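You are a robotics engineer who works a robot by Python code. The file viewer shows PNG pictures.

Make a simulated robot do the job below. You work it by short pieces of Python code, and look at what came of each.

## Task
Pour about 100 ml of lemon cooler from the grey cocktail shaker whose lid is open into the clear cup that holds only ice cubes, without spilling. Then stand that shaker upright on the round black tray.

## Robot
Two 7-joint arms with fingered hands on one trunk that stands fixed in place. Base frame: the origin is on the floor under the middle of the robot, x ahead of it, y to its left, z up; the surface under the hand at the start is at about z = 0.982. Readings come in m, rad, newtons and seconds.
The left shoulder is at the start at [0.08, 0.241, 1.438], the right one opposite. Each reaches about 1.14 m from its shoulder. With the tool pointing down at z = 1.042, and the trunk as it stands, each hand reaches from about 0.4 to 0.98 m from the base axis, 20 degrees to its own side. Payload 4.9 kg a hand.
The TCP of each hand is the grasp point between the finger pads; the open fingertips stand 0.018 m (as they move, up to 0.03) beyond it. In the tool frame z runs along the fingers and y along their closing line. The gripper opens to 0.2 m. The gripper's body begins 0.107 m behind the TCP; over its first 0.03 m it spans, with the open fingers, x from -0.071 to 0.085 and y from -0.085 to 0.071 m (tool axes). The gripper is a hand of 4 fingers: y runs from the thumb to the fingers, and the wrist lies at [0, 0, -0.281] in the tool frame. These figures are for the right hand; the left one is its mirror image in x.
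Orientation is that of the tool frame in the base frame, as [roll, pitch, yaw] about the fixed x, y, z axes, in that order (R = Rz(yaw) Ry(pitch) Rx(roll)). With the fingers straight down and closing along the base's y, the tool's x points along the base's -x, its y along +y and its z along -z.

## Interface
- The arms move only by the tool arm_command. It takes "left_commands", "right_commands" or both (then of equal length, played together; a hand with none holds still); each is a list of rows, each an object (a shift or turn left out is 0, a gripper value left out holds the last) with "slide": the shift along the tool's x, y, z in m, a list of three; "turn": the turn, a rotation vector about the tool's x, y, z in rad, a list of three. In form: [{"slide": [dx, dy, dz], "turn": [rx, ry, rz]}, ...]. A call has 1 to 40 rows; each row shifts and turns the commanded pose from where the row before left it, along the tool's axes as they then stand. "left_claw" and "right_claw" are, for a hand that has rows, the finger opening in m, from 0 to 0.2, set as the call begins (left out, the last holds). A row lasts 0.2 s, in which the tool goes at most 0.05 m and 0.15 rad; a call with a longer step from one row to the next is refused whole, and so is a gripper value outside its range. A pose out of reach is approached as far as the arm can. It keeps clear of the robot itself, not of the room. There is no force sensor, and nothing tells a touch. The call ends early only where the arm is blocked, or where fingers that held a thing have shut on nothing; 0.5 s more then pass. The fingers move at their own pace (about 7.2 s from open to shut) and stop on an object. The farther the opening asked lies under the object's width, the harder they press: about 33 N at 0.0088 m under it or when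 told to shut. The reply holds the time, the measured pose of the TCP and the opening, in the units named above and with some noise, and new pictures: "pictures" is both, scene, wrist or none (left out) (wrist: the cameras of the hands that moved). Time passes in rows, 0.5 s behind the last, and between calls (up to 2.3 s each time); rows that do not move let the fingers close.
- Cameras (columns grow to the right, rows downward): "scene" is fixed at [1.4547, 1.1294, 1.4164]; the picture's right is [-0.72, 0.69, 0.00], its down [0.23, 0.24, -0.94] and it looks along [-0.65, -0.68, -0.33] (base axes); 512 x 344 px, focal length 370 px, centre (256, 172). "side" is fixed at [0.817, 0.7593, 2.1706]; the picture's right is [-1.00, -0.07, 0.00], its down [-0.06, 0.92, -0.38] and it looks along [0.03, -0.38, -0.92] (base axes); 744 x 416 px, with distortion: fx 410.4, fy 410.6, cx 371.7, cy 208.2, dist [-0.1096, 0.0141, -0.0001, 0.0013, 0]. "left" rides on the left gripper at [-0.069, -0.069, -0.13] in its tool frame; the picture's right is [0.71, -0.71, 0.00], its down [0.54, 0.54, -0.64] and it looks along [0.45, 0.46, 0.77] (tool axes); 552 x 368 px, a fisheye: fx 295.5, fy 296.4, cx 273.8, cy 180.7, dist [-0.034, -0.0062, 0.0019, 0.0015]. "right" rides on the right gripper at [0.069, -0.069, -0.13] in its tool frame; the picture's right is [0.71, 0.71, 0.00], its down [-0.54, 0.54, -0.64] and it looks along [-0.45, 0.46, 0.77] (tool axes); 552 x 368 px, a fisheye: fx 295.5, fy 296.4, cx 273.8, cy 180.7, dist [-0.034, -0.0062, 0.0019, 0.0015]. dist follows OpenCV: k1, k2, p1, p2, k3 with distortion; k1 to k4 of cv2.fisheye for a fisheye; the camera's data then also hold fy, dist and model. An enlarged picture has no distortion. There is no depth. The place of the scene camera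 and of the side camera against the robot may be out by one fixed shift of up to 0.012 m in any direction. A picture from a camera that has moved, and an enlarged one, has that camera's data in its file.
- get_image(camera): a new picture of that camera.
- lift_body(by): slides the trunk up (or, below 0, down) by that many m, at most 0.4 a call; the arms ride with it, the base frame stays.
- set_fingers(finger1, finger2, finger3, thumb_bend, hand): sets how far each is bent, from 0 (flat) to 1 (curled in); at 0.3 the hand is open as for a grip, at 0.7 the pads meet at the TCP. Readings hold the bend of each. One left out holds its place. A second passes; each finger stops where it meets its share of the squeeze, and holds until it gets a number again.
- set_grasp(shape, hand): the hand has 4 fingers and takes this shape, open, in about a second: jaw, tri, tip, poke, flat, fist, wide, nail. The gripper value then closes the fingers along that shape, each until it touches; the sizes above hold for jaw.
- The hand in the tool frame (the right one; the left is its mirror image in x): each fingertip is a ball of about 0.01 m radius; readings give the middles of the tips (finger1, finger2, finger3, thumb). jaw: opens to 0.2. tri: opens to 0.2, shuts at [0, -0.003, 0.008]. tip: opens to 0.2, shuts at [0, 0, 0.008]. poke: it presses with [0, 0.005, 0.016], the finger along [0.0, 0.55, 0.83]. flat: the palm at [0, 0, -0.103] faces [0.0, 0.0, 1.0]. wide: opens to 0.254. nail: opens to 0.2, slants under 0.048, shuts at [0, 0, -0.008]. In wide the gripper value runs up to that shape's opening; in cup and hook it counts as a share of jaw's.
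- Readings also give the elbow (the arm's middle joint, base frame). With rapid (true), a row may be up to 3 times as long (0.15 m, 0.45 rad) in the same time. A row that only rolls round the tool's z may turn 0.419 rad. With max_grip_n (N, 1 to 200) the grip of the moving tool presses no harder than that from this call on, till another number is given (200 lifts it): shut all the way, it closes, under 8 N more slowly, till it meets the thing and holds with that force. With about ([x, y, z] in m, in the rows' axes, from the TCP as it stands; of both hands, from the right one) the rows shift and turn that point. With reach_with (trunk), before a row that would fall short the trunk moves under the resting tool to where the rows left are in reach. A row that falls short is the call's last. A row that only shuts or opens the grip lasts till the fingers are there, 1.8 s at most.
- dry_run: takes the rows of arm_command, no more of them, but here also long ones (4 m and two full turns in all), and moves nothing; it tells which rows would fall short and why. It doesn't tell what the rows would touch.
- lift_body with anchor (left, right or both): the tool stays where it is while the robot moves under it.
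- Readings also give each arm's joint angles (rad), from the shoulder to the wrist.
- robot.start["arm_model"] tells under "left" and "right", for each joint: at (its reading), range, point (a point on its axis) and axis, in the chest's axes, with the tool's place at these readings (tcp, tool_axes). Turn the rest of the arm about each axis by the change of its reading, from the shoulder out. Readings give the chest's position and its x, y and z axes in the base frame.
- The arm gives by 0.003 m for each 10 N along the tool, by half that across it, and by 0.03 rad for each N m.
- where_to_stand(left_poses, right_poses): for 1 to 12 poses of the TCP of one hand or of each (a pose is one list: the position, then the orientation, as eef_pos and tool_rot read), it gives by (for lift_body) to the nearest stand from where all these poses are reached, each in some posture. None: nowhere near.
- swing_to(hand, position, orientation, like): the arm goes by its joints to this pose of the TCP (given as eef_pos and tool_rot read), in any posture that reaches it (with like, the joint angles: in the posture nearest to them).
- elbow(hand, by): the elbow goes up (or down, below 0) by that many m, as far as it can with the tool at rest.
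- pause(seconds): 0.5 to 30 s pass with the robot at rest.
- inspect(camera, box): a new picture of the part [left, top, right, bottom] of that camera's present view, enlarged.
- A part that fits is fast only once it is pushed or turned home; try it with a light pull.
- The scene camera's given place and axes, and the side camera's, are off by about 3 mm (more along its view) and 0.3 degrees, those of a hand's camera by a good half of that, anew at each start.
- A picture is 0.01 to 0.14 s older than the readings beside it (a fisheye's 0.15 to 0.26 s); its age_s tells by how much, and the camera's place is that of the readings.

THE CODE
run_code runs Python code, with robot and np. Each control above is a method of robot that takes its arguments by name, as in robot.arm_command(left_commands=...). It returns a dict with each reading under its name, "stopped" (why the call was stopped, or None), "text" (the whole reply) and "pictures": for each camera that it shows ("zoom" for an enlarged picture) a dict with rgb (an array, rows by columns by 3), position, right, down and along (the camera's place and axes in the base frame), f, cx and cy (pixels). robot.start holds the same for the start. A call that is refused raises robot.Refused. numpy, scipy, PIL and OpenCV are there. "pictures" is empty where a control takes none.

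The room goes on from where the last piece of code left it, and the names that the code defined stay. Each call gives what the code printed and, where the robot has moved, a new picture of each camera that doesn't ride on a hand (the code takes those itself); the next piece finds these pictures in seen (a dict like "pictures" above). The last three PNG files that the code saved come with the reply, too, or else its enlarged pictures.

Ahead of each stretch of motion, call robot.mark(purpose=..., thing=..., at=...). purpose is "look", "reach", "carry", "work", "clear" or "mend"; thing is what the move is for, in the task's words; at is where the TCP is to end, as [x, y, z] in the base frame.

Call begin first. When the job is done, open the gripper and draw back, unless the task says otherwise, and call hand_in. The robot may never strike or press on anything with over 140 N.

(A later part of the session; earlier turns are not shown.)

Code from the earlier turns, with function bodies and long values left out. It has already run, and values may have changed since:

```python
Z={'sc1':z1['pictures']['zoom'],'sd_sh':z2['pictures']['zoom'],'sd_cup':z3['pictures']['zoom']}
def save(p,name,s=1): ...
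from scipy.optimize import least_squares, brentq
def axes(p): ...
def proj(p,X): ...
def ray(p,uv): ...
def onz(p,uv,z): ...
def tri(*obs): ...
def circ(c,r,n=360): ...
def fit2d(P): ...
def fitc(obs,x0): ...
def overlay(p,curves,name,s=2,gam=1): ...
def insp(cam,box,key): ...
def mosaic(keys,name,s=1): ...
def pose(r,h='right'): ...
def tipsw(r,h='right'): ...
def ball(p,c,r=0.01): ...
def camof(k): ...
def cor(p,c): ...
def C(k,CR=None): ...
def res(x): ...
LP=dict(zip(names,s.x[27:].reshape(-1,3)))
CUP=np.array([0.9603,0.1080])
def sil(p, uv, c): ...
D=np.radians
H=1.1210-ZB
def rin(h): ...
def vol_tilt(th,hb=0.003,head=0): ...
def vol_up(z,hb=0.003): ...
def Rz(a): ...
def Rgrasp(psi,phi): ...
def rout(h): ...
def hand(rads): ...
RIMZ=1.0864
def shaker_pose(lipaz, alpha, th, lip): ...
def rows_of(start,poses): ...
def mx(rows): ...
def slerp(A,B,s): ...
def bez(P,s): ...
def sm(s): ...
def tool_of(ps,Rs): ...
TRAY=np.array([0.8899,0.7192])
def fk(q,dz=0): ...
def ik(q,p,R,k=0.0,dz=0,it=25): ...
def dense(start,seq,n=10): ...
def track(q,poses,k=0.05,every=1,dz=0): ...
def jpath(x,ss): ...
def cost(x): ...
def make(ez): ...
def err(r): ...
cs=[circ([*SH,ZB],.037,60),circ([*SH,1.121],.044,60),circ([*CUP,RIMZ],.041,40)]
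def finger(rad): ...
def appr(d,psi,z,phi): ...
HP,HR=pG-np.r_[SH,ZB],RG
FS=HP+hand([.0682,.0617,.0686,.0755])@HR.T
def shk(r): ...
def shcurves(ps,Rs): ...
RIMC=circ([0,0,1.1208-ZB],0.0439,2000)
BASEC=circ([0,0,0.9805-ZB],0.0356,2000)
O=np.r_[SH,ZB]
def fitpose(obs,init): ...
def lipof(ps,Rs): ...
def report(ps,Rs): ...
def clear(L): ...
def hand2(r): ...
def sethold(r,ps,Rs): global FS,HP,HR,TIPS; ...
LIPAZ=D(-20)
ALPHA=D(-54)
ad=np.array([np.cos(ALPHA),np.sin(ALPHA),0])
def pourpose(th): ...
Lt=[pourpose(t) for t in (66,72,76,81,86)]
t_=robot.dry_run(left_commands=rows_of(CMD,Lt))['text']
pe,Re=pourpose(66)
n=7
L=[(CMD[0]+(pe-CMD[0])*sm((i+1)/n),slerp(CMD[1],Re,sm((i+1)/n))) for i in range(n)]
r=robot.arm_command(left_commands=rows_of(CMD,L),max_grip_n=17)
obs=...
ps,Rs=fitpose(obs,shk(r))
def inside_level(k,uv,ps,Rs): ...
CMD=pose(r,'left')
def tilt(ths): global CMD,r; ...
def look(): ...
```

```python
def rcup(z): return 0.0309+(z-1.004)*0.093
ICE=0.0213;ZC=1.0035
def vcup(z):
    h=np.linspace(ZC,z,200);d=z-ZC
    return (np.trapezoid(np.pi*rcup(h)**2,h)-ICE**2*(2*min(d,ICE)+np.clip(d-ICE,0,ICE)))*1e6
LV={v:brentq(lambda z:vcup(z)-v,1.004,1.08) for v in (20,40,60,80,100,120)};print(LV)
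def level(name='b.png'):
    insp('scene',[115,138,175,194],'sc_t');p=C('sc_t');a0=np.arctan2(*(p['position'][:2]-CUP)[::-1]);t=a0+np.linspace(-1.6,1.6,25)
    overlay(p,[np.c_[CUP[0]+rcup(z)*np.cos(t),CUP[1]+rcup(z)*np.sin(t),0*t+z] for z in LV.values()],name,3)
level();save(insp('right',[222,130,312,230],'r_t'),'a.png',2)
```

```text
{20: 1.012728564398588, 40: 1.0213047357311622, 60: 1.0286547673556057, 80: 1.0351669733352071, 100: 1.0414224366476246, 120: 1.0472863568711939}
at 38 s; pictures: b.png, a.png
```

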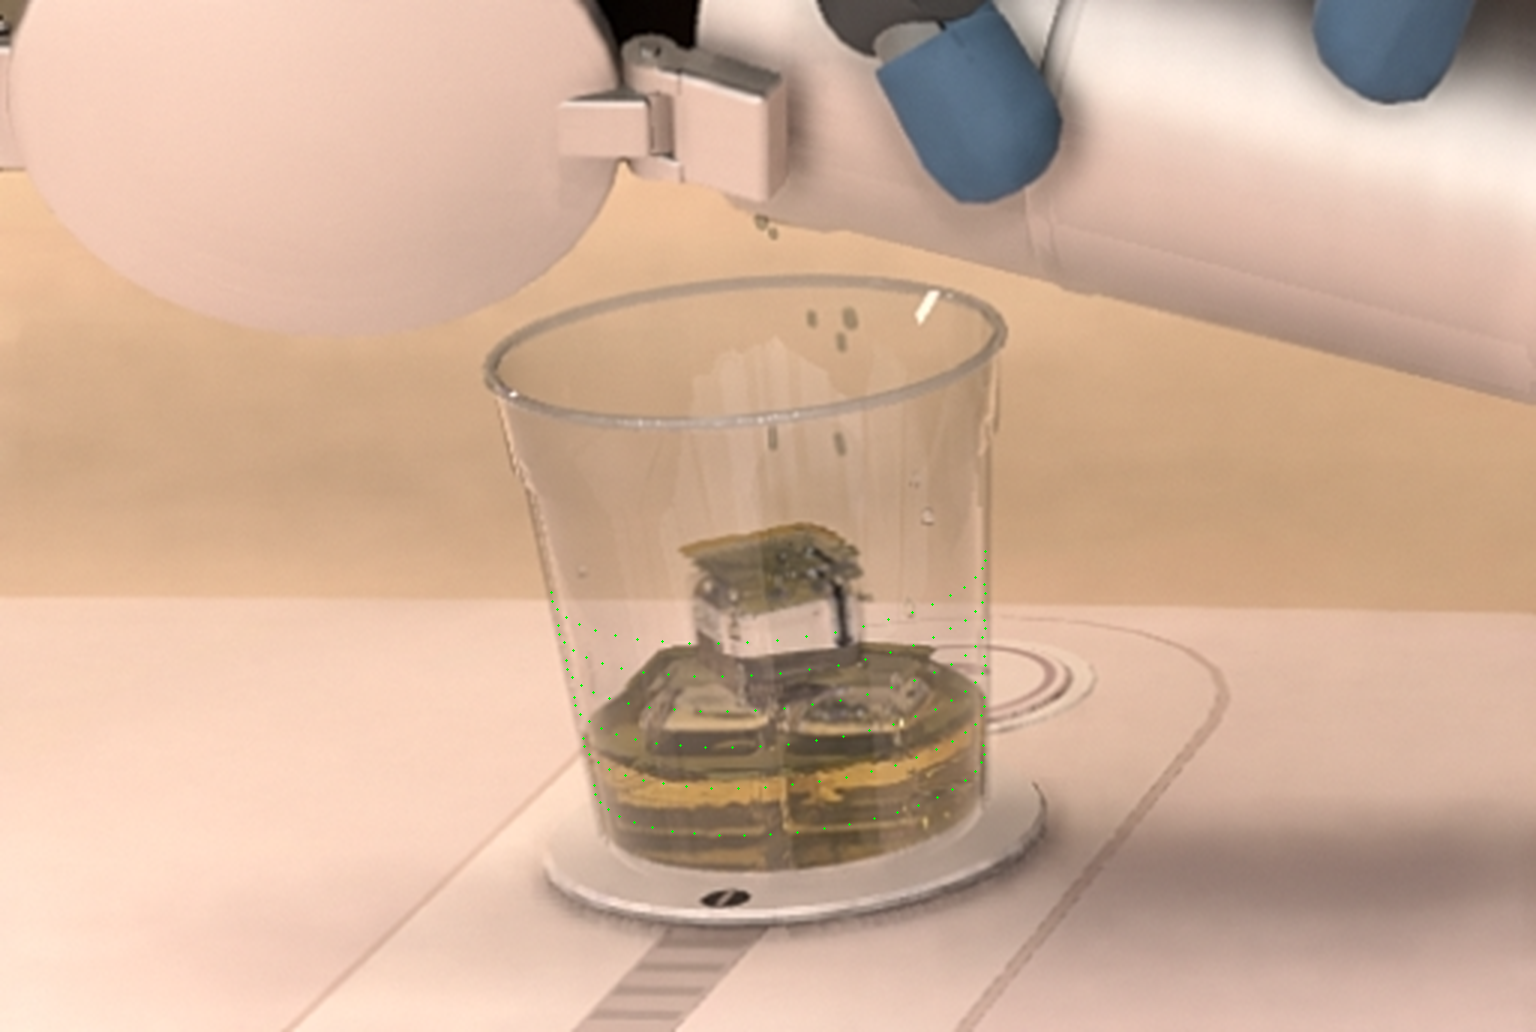

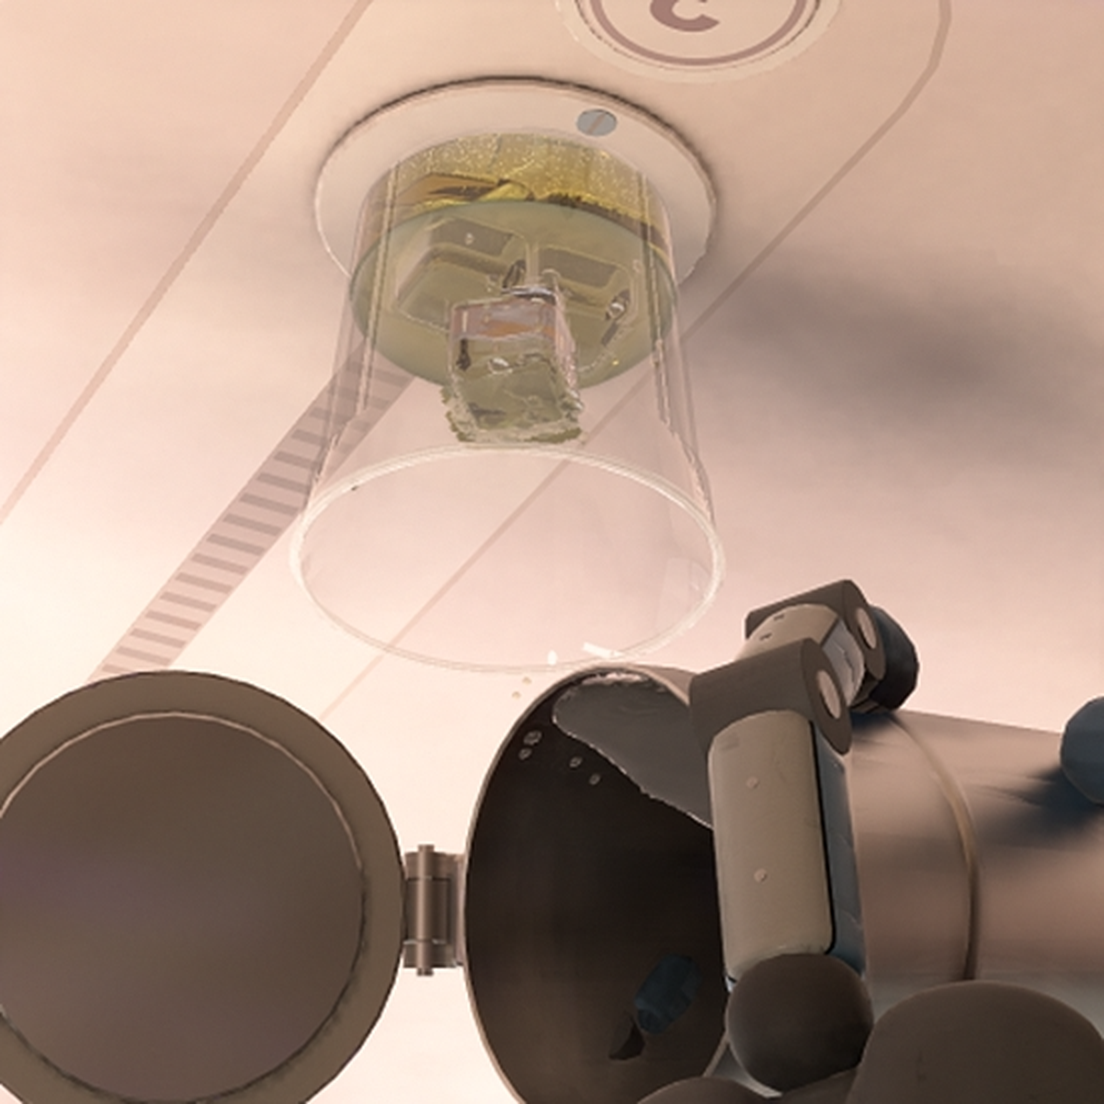

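```python
def pourpose(th):
    a=np.interp(th,[76,78,90],[-0.009,-0.004,-0.004]);h=np.interp(th,[50,66,72,81,90],[0.055,0.036,0.029,0.023,0.022])
    return tool_of(*shaker_pose(LIPAZ,ALPHA,D(th),np.r_[CUP,RIMZ+h]+a*ad))
ok=tilt([76.5,77.1,77.7,78.3,78.9,79.4,79.9,80.3,80.6])
level();save(insp('right',[222,130,312,230],'r_t'),'a.png',2)
```

```text
40.1 slip 0.0 None
tilt 80.49 az -53.9 lip along -0.0040 side 0.0016 up 0.0224 keeps 39
at 42 s; pictures: scene, side, b.png, a.png
```

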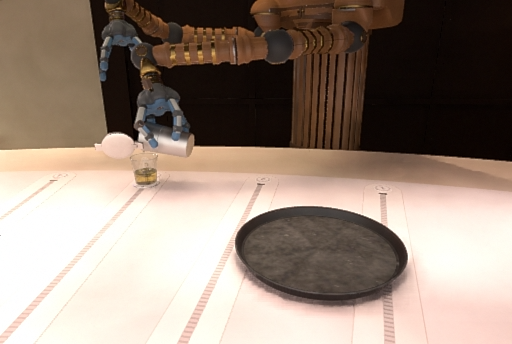

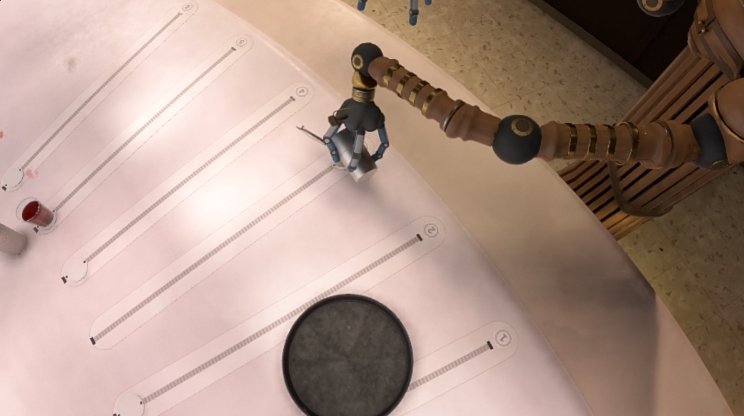

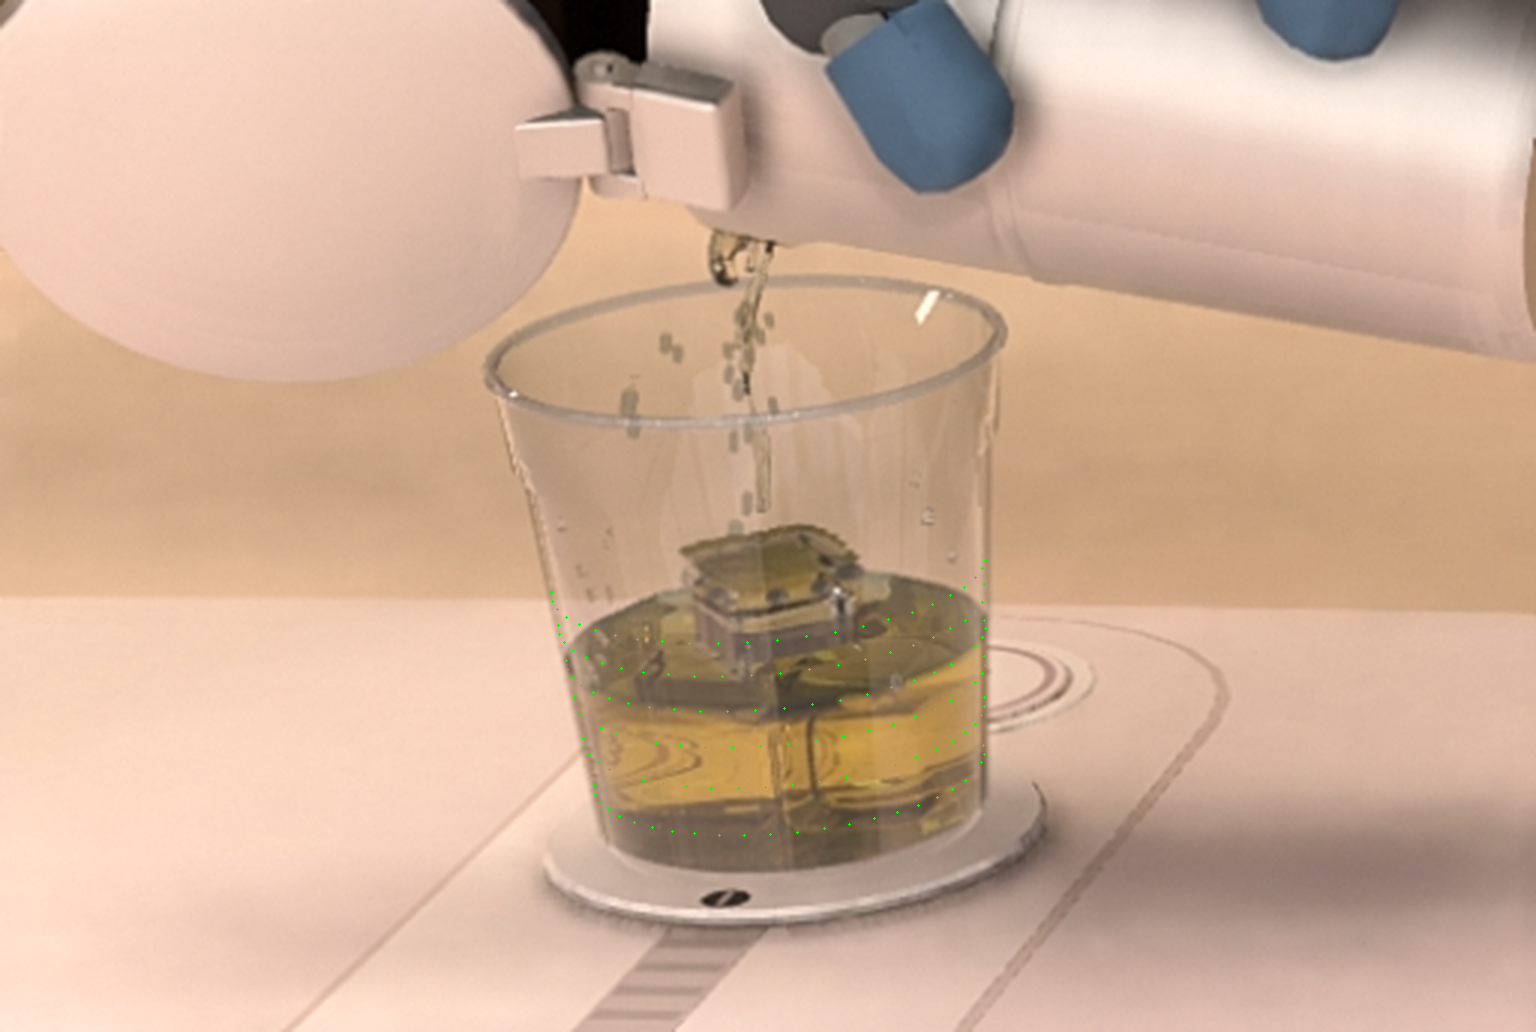

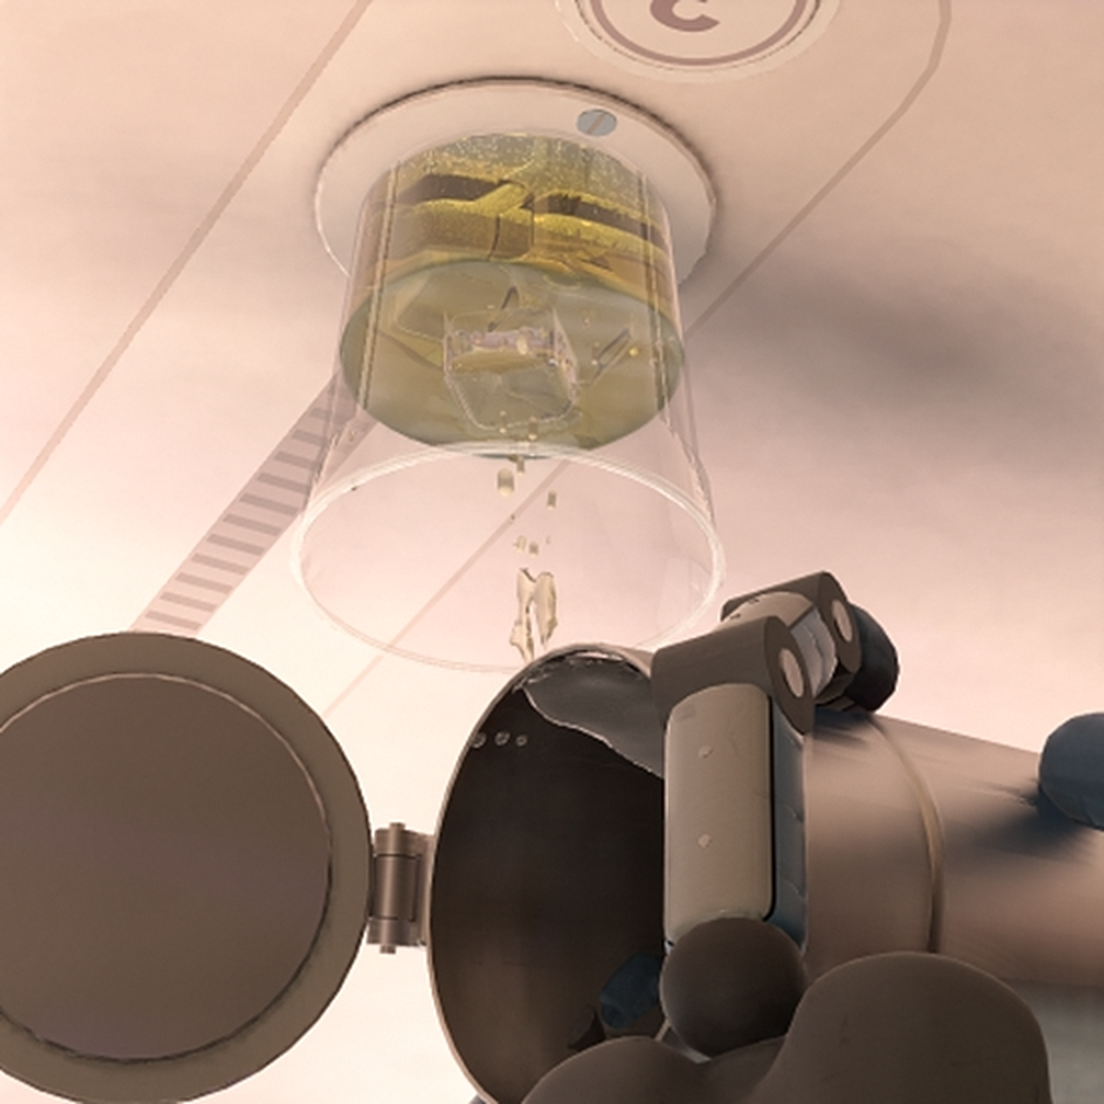

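```python
level();save(insp('right',[222,130,312,230],'r_t'),'a.png',2)
```

```text
at 45 s; pictures: b.png, a.png
```

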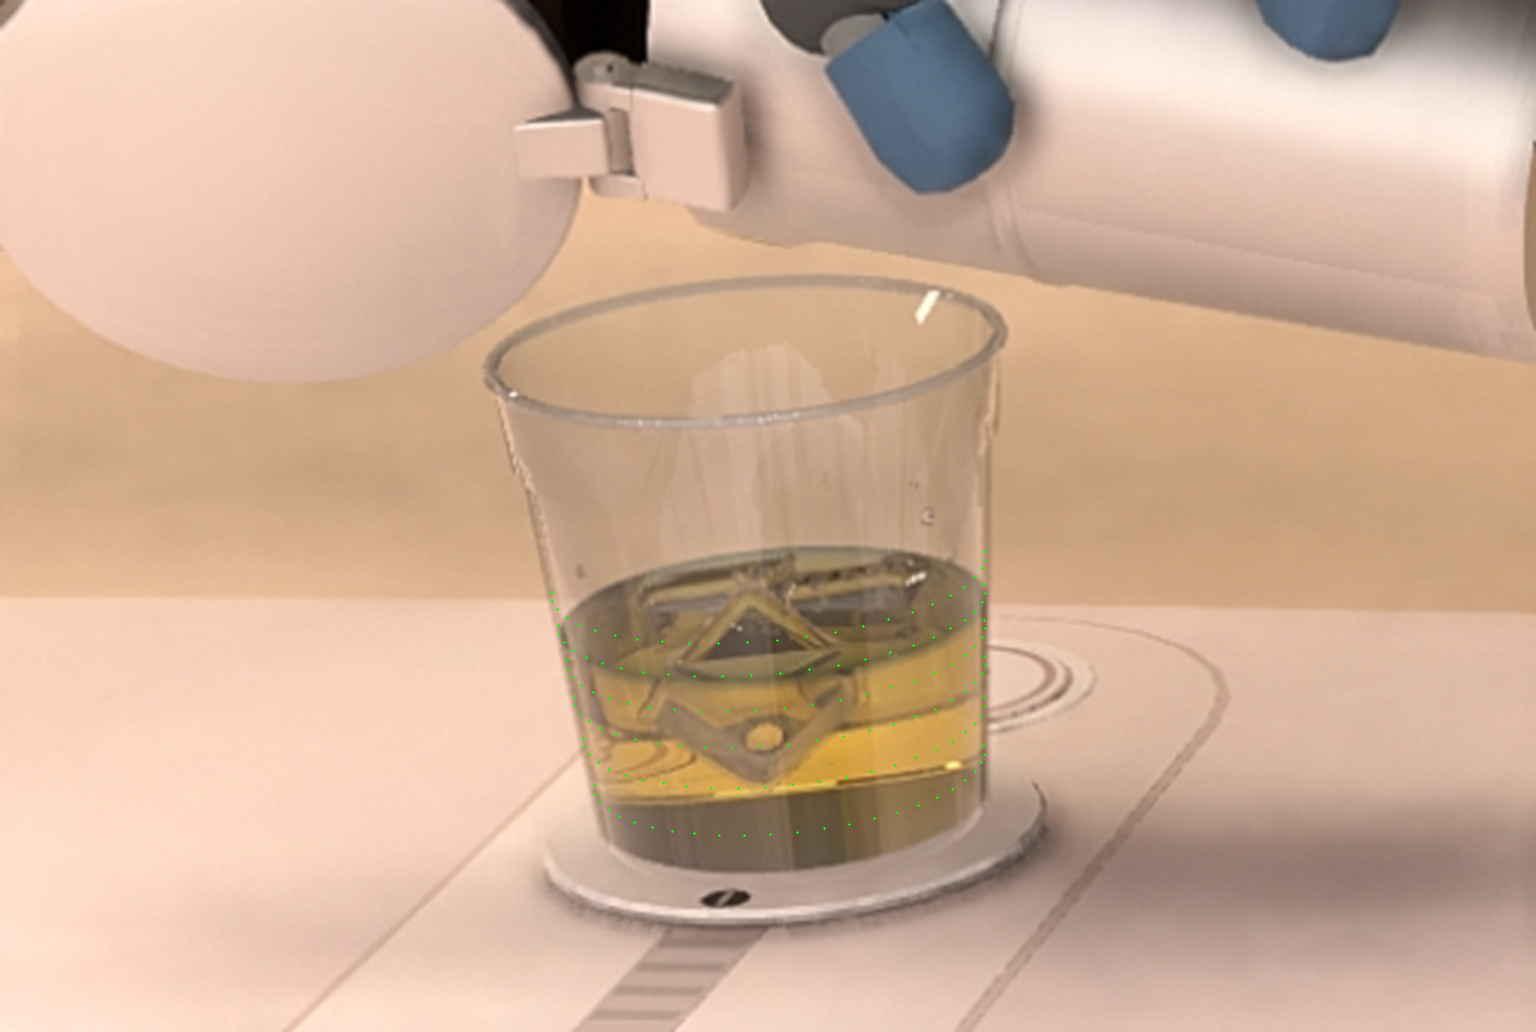

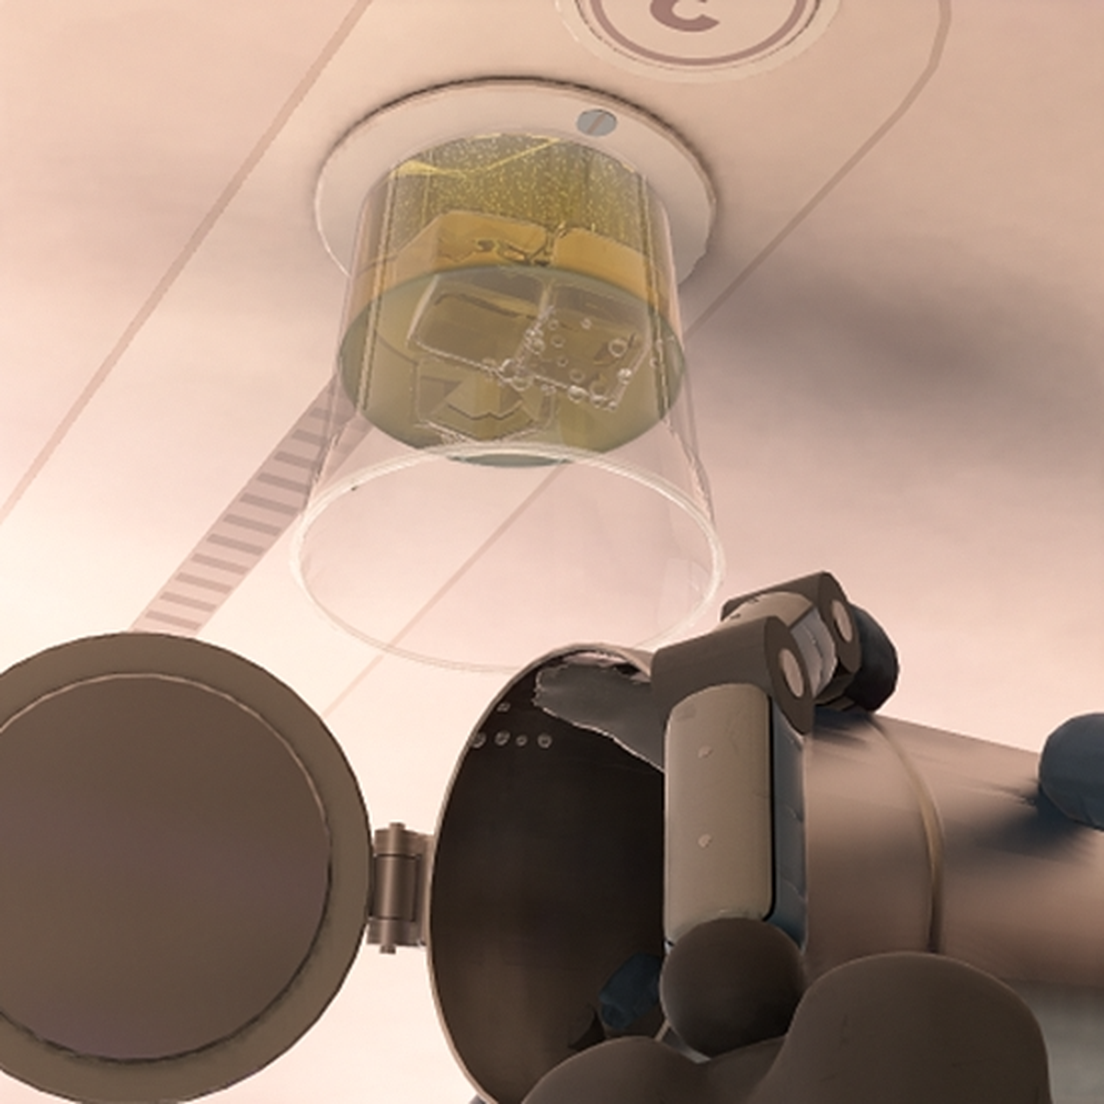

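```python
x,e=fitc([(C('sc_t'),np.array([(561,630),(985,598),(780,546),(740,682),(640,575),(900,553),(620,670),(880,660)])/3),(C('r_t'),np.array([(336,360),(683,372),(510,264),(510,466),(400,285),(620,289),(400,440),(620,444)])/2)],[*CUP,1.041,.034])
xb,eb=fitc([(C('sc_t'),np.array([(612,842),(680,865),(770,871),(870,860),(950,833),(978,808)])/3),(C('r_t'),np.array([(400,161),(450,139),(510,132),(580,139),(640,172)])/2)],[*CUP,1.004,.031])
V=np.pi*(x[2]-xb[2])/3*(x[3]**2+x[3]*xb[3]+xb[3]**2)*1e6;print(x,e,xb,eb,'gross',V,'net',V-0.917*3*ICE**3*1e6)
q=np.array(r['left_joint angles']);CMD=pose(r,'left');TZ=1.0041
def plan(yaw,n2=26):
    A=[]
    for th in (79.5,77.5,74.5,70.5,66,61):
        A.append(tool_of(*shaker_pose(LIPAZ,ALPHA,D(th),np.r_[CUP,RIMZ+np.interp(th,[61,80.5],[0.050,0.023])]+np.interp(th,[61,72,80.5],[-0.016,-0.005,-0.004])*ad)))
    p0,R0=A[-1];pe,Re=tool_of(np.r_[TRAY+[-0.01,-0.01],TZ+0.03],Rz(D(yaw)))
    for i in range(n2):
        u=(i+1)/n2;s_=sm(u)+0.45*u*(1-u)**2;v=min(1,u/0.92);w=sm(v)+1.15*v*(1-v)**2
        A.append((bez([p0,p0-0.13*ad+[0,0,0.04],pe+[-0.01,-0.08,0.08],pe],s_),slerp(R0,Re,w)))
    return A
for yaw in (-10,10,25,40):
    L=plan(yaw);print('yaw',yaw,mx(rows_of(CMD,L)));track(q,L,0.06,4);print(robot.dry_run(left_commands=rows_of(CMD,L+[(L[-1][0]-[0,0,.03],L[-1][1])]))['text'].split('\n')[0])
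L=plan(25);print(clear(L));print([round(np.degrees(np.arccos(min(1,(R@HR.T)[2,2])))) for p,R in L])
```

```text
[0.9616 0.11   1.0412 0.0343] 0.36409660548886896 [0.9607 0.1095 1.0064 0.0311] 0.32544519710638015 gross 117.13633858149909 net 90.55178323449908
yaw -10 (np.float64(0.03423014663799888), np.float64(0.08726646259971663))
3 [ 0.26  1.48 -1.54  1.    1.03 -1.7  -2.26] elbow [0.52 0.31 1.4 ] lim []
7 [ 0.5   1.44 -1.49  1.35  1.01 -1.57 -2.06] elbow [0.49 0.42 1.38] lim []
11 [ 0.76  1.4  -1.48  1.62  0.94 -1.44 -1.91] elbow [0.43 0.52 1.37] lim []
15 [ 1.04  1.32 -1.45  1.73  0.89 -1.23 -1.92] elbow [0.33 0.6  1.33] lim []
19 [ 1.24  1.22 -1.41  1.63  0.94 -0.97 -2.08] elbow [0.26 0.63 1.29] lim []
23 [ 1.3   1.16 -1.37  1.42  1.12 -0.75 -2.32] elbow [0.23 0.63 1.27] lim []
27 [ 1.28  1.1  -1.31  1.24  1.29 -0.65 -2.55] elbow [0.23 0.62 1.25] lim []
31 [ 1.26  1.08 -1.26  1.18  1.34 -0.64 -2.64] elbow [0.24 0.61 1.24] lim []
every row is in reach
yaw 10 (np.float64(0.034233565167887454), np.float64(0.08726646259971663))
3 [ 0.26  1.48 -1.54  1.    1.03 -1.7  -2.26] elbow [0.52 0.31 1.4 ] lim []
7 [ 0.49  1.45 -1.5   1.35  0.99 -1.58 -2.02] elbow [0.49 0.41 1.38] lim []
11 [ 0.73  1.41 -1.5   1.62  0.88 -1.5  -1.78] elbow [0.44 0.5  1.37] lim []
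15 [ 0.99  1.34 -1.49  1.75  0.75 -1.34 -1.67] elbow [0.35 0.58 1.34] lim []
19 [ 1.19  1.24 -1.46  1.7   0.65 -1.11 -1.66] elbow [0.27 0.62 1.3 ] lim []
23 [ 1.27  1.14 -1.41  1.54  0.61 -0.88 -1.69] elbow [0.24 0.62 1.26] lim []
27 [ 1.27  1.08 -1.37  1.41  0.59 -0.73 -1.71] elbow [0.24 0.61 1.24] lim []
31 [ 1.27  1.07 -1.37  1.36  0.61 -0.68 -1.73] elbow [0.24 0.61 1.23] lim []
every row is in reach
yaw 25 (np.float64(0.034253483408350834), np.float64(0.08726646259971663))
3 [ 0.26  1.48 -1.54  1.    1.03 -1.7  -2.26] elbow [0.52 0.31 1.4 ] lim []
7 [ 0.49  1.45 -1.51  1.35  0.98 -1.59 -1.99] elbow [0.49 0.41 1.39] lim []
11 [ 0.7   1.42 -1.51  1.61  0.85 -1.54 -1.69] elbow [0.44 0.49 1.37] lim []
15 [ 0.94  1.36 -1.52  1.74  0.68 -1.43 -1.5 ] elbow [0.37 0.57 1.35] lim []
19 [ 1.12  1.26 -1.49  1.7   0.51 -1.26 -1.41] elbow [0.3  0.61 1.3 ] lim []
23 [ 1.2   1.15 -1.44  1.56  0.38 -1.07 -1.36] elbow [0.27 0.61 1.26] lim []
27 [ 1.2   1.08 -1.38  1.44  0.29 -0.95 -1.32] elbow [0.26 0.6  1.23] lim []
31 [ 1.19  1.04 -1.34  1.39  0.27 -0.91 -1.35] elbow [0.26 0.59 1.22] lim []
every row is in reach
yaw 40 (np.float64(0.03428683635617374), np.float64(0.09108424098074384))
3 [ 0.26  1.48 -1.54  1.    1.03 -1.7  -2.26] elbow [0.52 0.31 1.4 ] lim []
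7 [ 0.48  1.45 -1.51  1.34  0.97 -1.61 -1.97] elbow [0.49 0.41 1.39] lim []
11 [ 0.67  1.43 -1.53  1.59  0.82 -1.59 -1.61] elbow [0.45 0.48 1.37] lim []
15 [ 0.88  1.38 -1.54  1.71  0.63 -1.54 -1.35] elbow [0.39 0.55 1.35] lim []
19 [ 1.04  1.29 -1.53  1.66  0.44 -1.41 -1.2 ] elbow [0.33 0.59 1.32] lim []
23 [ 1.09  1.2  -1.47  1.51  0.27 -1.27 -1.09] elbow [0.31 0.59 1.28] lim []
27 [ 1.08  1.12 -1.41  1.38  0.16 -1.17 -1.03] elbow [0.31 0.58 1.25] lim []
31 [ 1.07  1.08 -1.36  1.33  0.11 -1.13 -1.05] elbow [0.31 0.57 1.23] lim []
every row is in reach
[[0.0167 0.0177 0.0192 0.0215 0.0253 0.0292 0.0349 0.0429 0.0532 0.066  0.0813 0.0995 0.1211 0.1461 0.1742 0.2047 0.237  0.27   0.2949 0.3187 0.342
  0.3641 0.3845 0.4027 0.4184 0.4316 0.4422 0.4505 0.4567 0.4611 0.4637 0.4645]
 [1.0916 1.0896 1.0866 1.0828 1.0787 1.0745 1.0753 1.0766 1.0785 1.0805 1.0827 1.0849 1.087  1.0888 1.0901 1.0909 1.091  1.0902 1.0886 1.0862 1.0829
  1.0788 1.074  1.0687 1.063  1.0572 1.0515 1.0461 1.0413 1.0375 1.035  1.0341]]
[80, 78, 75, 71, 66, 61, 58, 55, 52, 49, 46, 43, 39, 36, 32, 29, 26, 22, 19, 16, 14, 11, 9, 6, 5, 3, 2, 1, 0, 0, 0, 0]
at 45 s; pictures: scene, side
```

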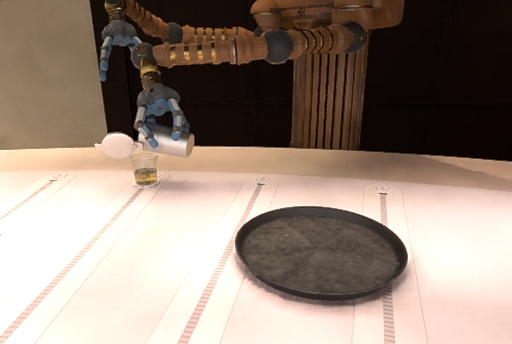

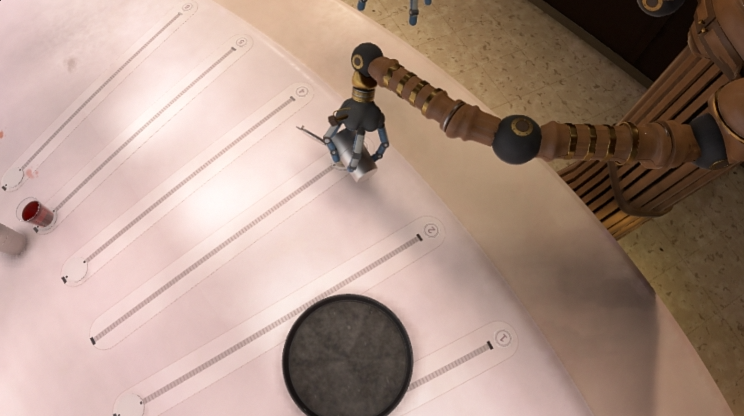

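```python
p=C('sc_t')
print('top film centre',sil(p,np.array([(769.5,553)])/3,CUP))
for z in (1.045,1.047,1.049,1.051):
    P=onz(p,np.array([(681,552),(858,554)])/3,z);print(z,P.mean(0),np.linalg.norm(P[0]-P[1])/2**.5)
for z in (1.006,1.026):
    print('two cubes',z,[np.linalg.norm(np.diff(onz(C('r_cup'),np.array(u)/2,z),axis=0)) for u in ([(463,535),(571,535)],[(579,535),(686,535)],[(455,585),(684,585)])])
print(sil(C('sc_cup'),np.array([(418,470),(636,460)])/2,CUP))
ps,Rs=shk(r);print(inside_level('r_t',[(535,690),(545,712),(580,728),(620,746),(660,770)],ps,Rs))
for nm,k,uv,s_ in (('sc','sc_t',[(612,842),(680,865),(770,871),(870,860),(950,833),(978,808)],3),('r','r_t',[(400,161),(450,139),(510,132),(580,139),(640,172)],2)):
    top={'sc':np.array([(561,630),(985,598),(780,546),(740,682),(640,575),(900,553),(620,670),(880,660)])/3,'r':np.array([(336,360),(683,372),(510,264),(510,466),(400,285),(620,289),(400,440),(620,444)])/2}[nm]
    f=fit2d(onz(C(k),top,1.0412));print(nm,f)
    for z in (1.003,1.0045,1.006,1.0075): print('  ',z,np.linalg.norm(onz(C(k),np.array(uv)/s_,z)[:,:2]-f[:2],axis=1))
im=Z['sc_t']['rgb'][170:320,170:360];save(im,'a.png',7);save(Z['sc_cup']['rgb'][150:305,165:370],'b.png',7);save(Z['l_sh1']['rgb'][0:100,250:440],'c.png',7)
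```

```text
top film centre [[0.0003 1.0508]]
1.045 [0.9521 0.0919 1.045 ] 0.02144858829614278
1.047 [0.9548 0.0975 1.047 ] 0.02133307328124506
1.049 [0.9575 0.103  1.049 ] 0.021217558266347226
1.051 [0.9603 0.1086 1.051 ] 0.021102043251449387
two cubes 1.006 [np.float64(0.021819574808845568), np.float64(0.02161877495939387), np.float64(0.04693504204674907)]
two cubes 1.026 [np.float64(0.020858996654189173), np.float64(0.020667036754669188), np.float64(0.04486878839730999)]
[[0.0235 1.0171]
 [0.0236 1.0142]]
[[-0.0004 -0.     -0.0006 -0.0011 -0.001 ]
 [36.8186 38.9377 35.9028 33.0681 33.6573]]
sc [0.9612 0.1099 0.0341 0.0007]
   1.003 [0.0299 0.0233 0.0212 0.0232 0.0271 0.0297]
   1.0045 [0.0299 0.0257 0.0251 0.0268 0.029  0.03  ]
   1.006 [0.0304 0.0286 0.029  0.0305 0.0313 0.0308]
   1.0075 [0.0315 0.0316 0.033  0.0343 0.0339 0.0321]
r [0.9621 0.1099 0.0345 0.0001]
   1.003 [0.0288 0.0278 0.0273 0.0288 0.0299]
   1.0045 [0.0299 0.0294 0.0291 0.0304 0.0308]
   1.006 [0.031  0.0311 0.031  0.032  0.0319]
   1.0075 [0.0322 0.0327 0.0328 0.0337 0.033 ]
at 45 s; pictures: a.png, b.png, c.png
```

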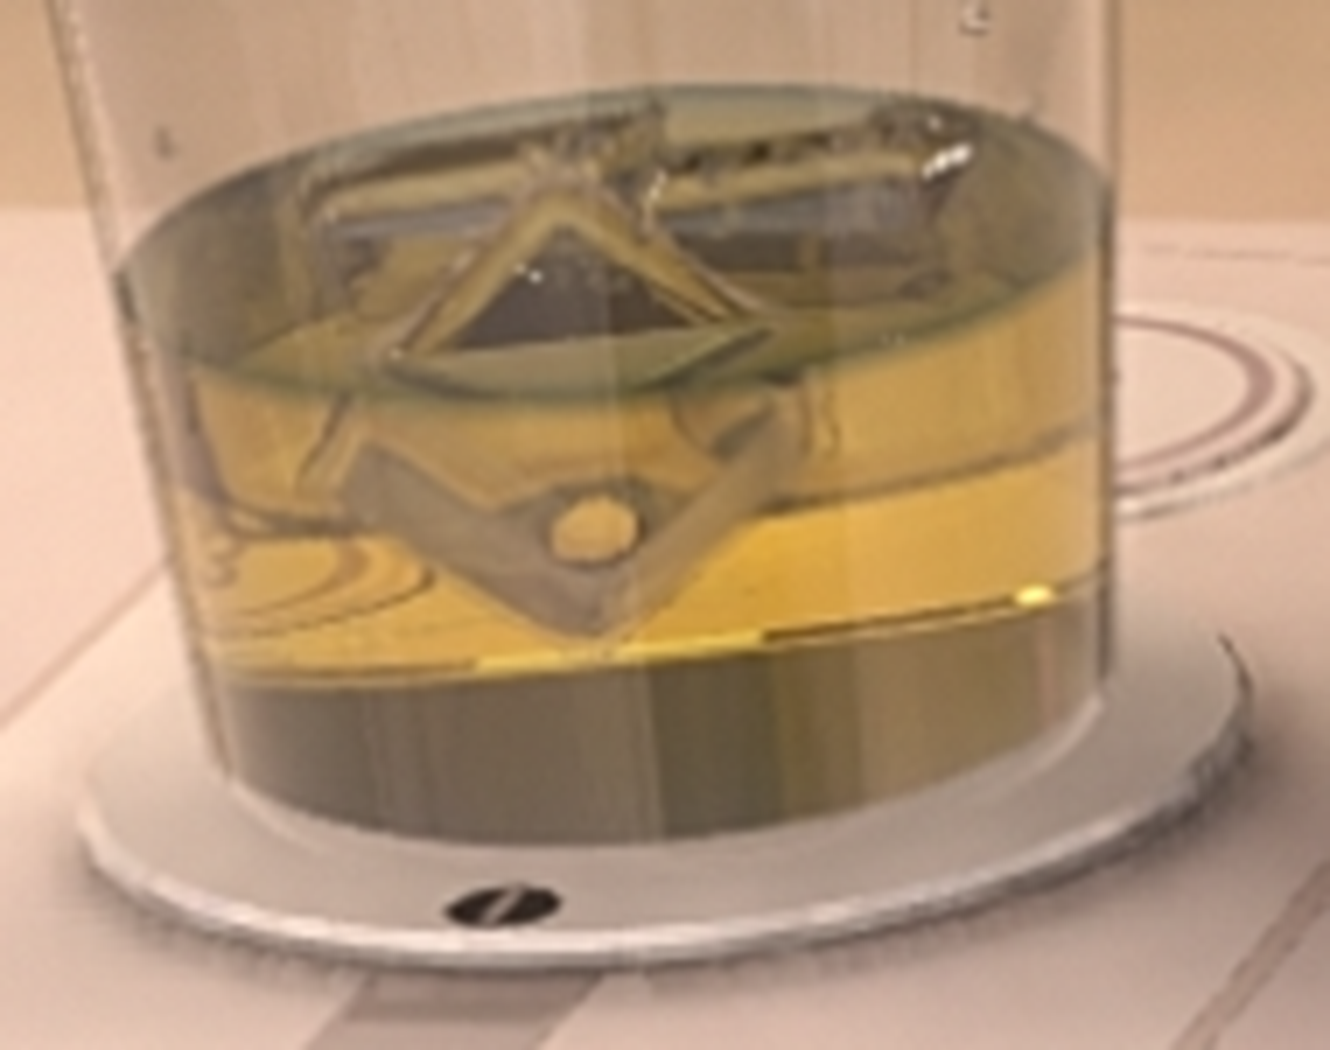

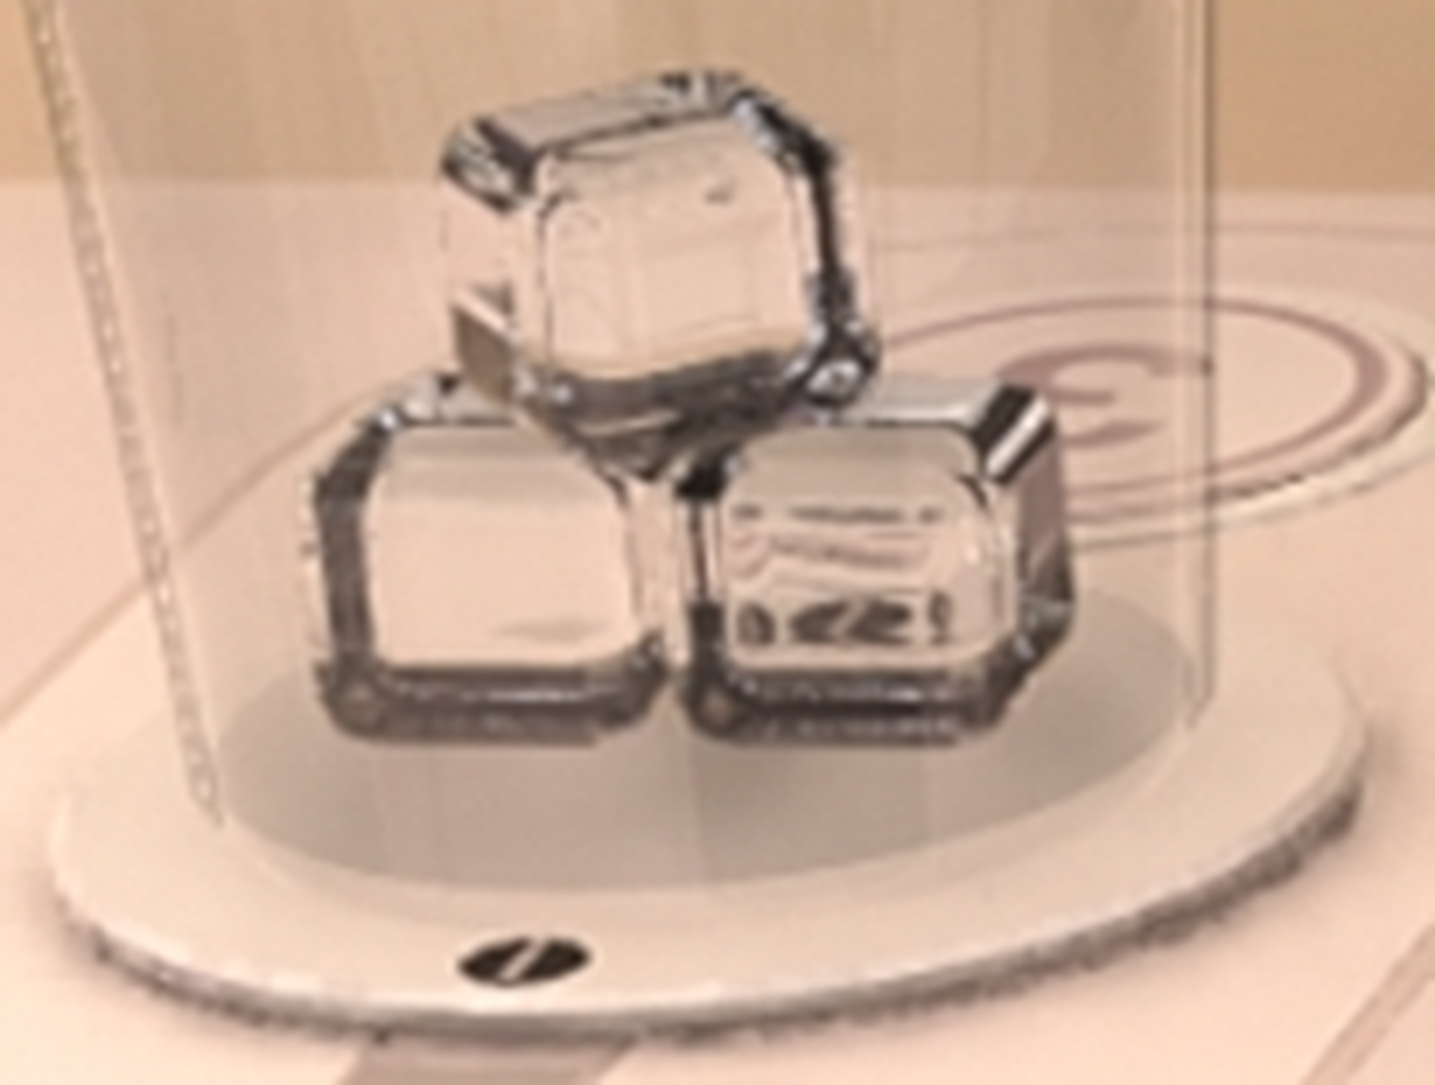

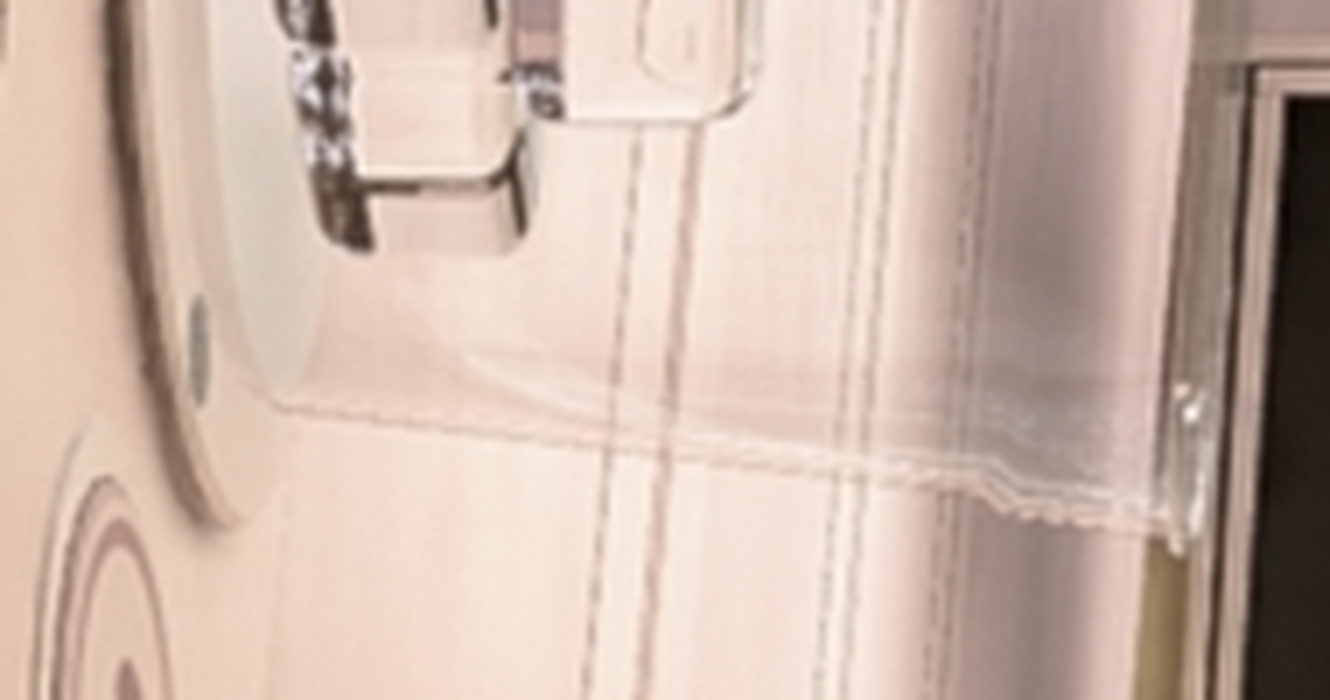

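```python
ZC=1.0061
def rcup(z): return 0.0311+(z-1.0064)*0.092
def vcup(z):
    h=np.linspace(ZC,z,200);return (np.trapezoid(np.pi*rcup(h)**2,h)-0.917*3*ICE**3)*1e6
LV={v:brentq(lambda z:vcup(z)-v,1.007,1.08) for v in (80,100,120)};print(LV,vcup(1.0412))
CMD=pourpose(80.6)
ok=tilt([81.0,81.5,81.8,81.8,81.8,81.8])
```

```text
{80: 1.0381098423744801, 100: 1.0435314472048416, 120: 1.0488007294951376} 91.3280424056889
46.3 slip 0.0 None
tilt 81.48 az -53.9 lip along -0.0044 side 0.0003 up 0.0228 keeps 31
at 47 s; pictures: scene, side
```

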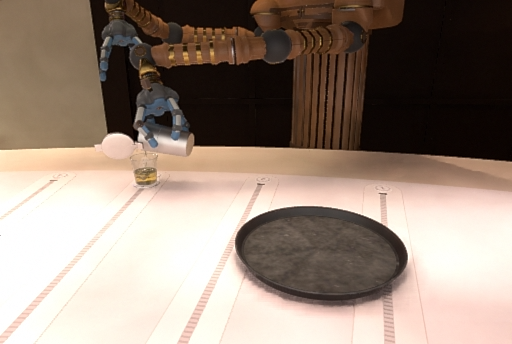

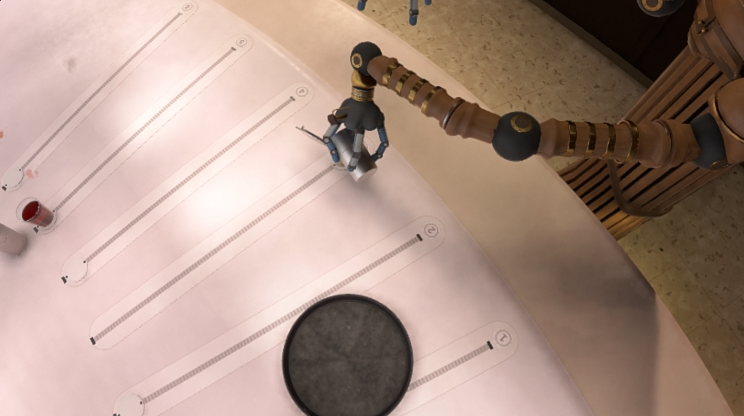

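```python
level();save(insp('right',[222,130,312,230],'r_t'),'a.png',2)
```

```text
at 50 s; pictures: b.png, a.png
```

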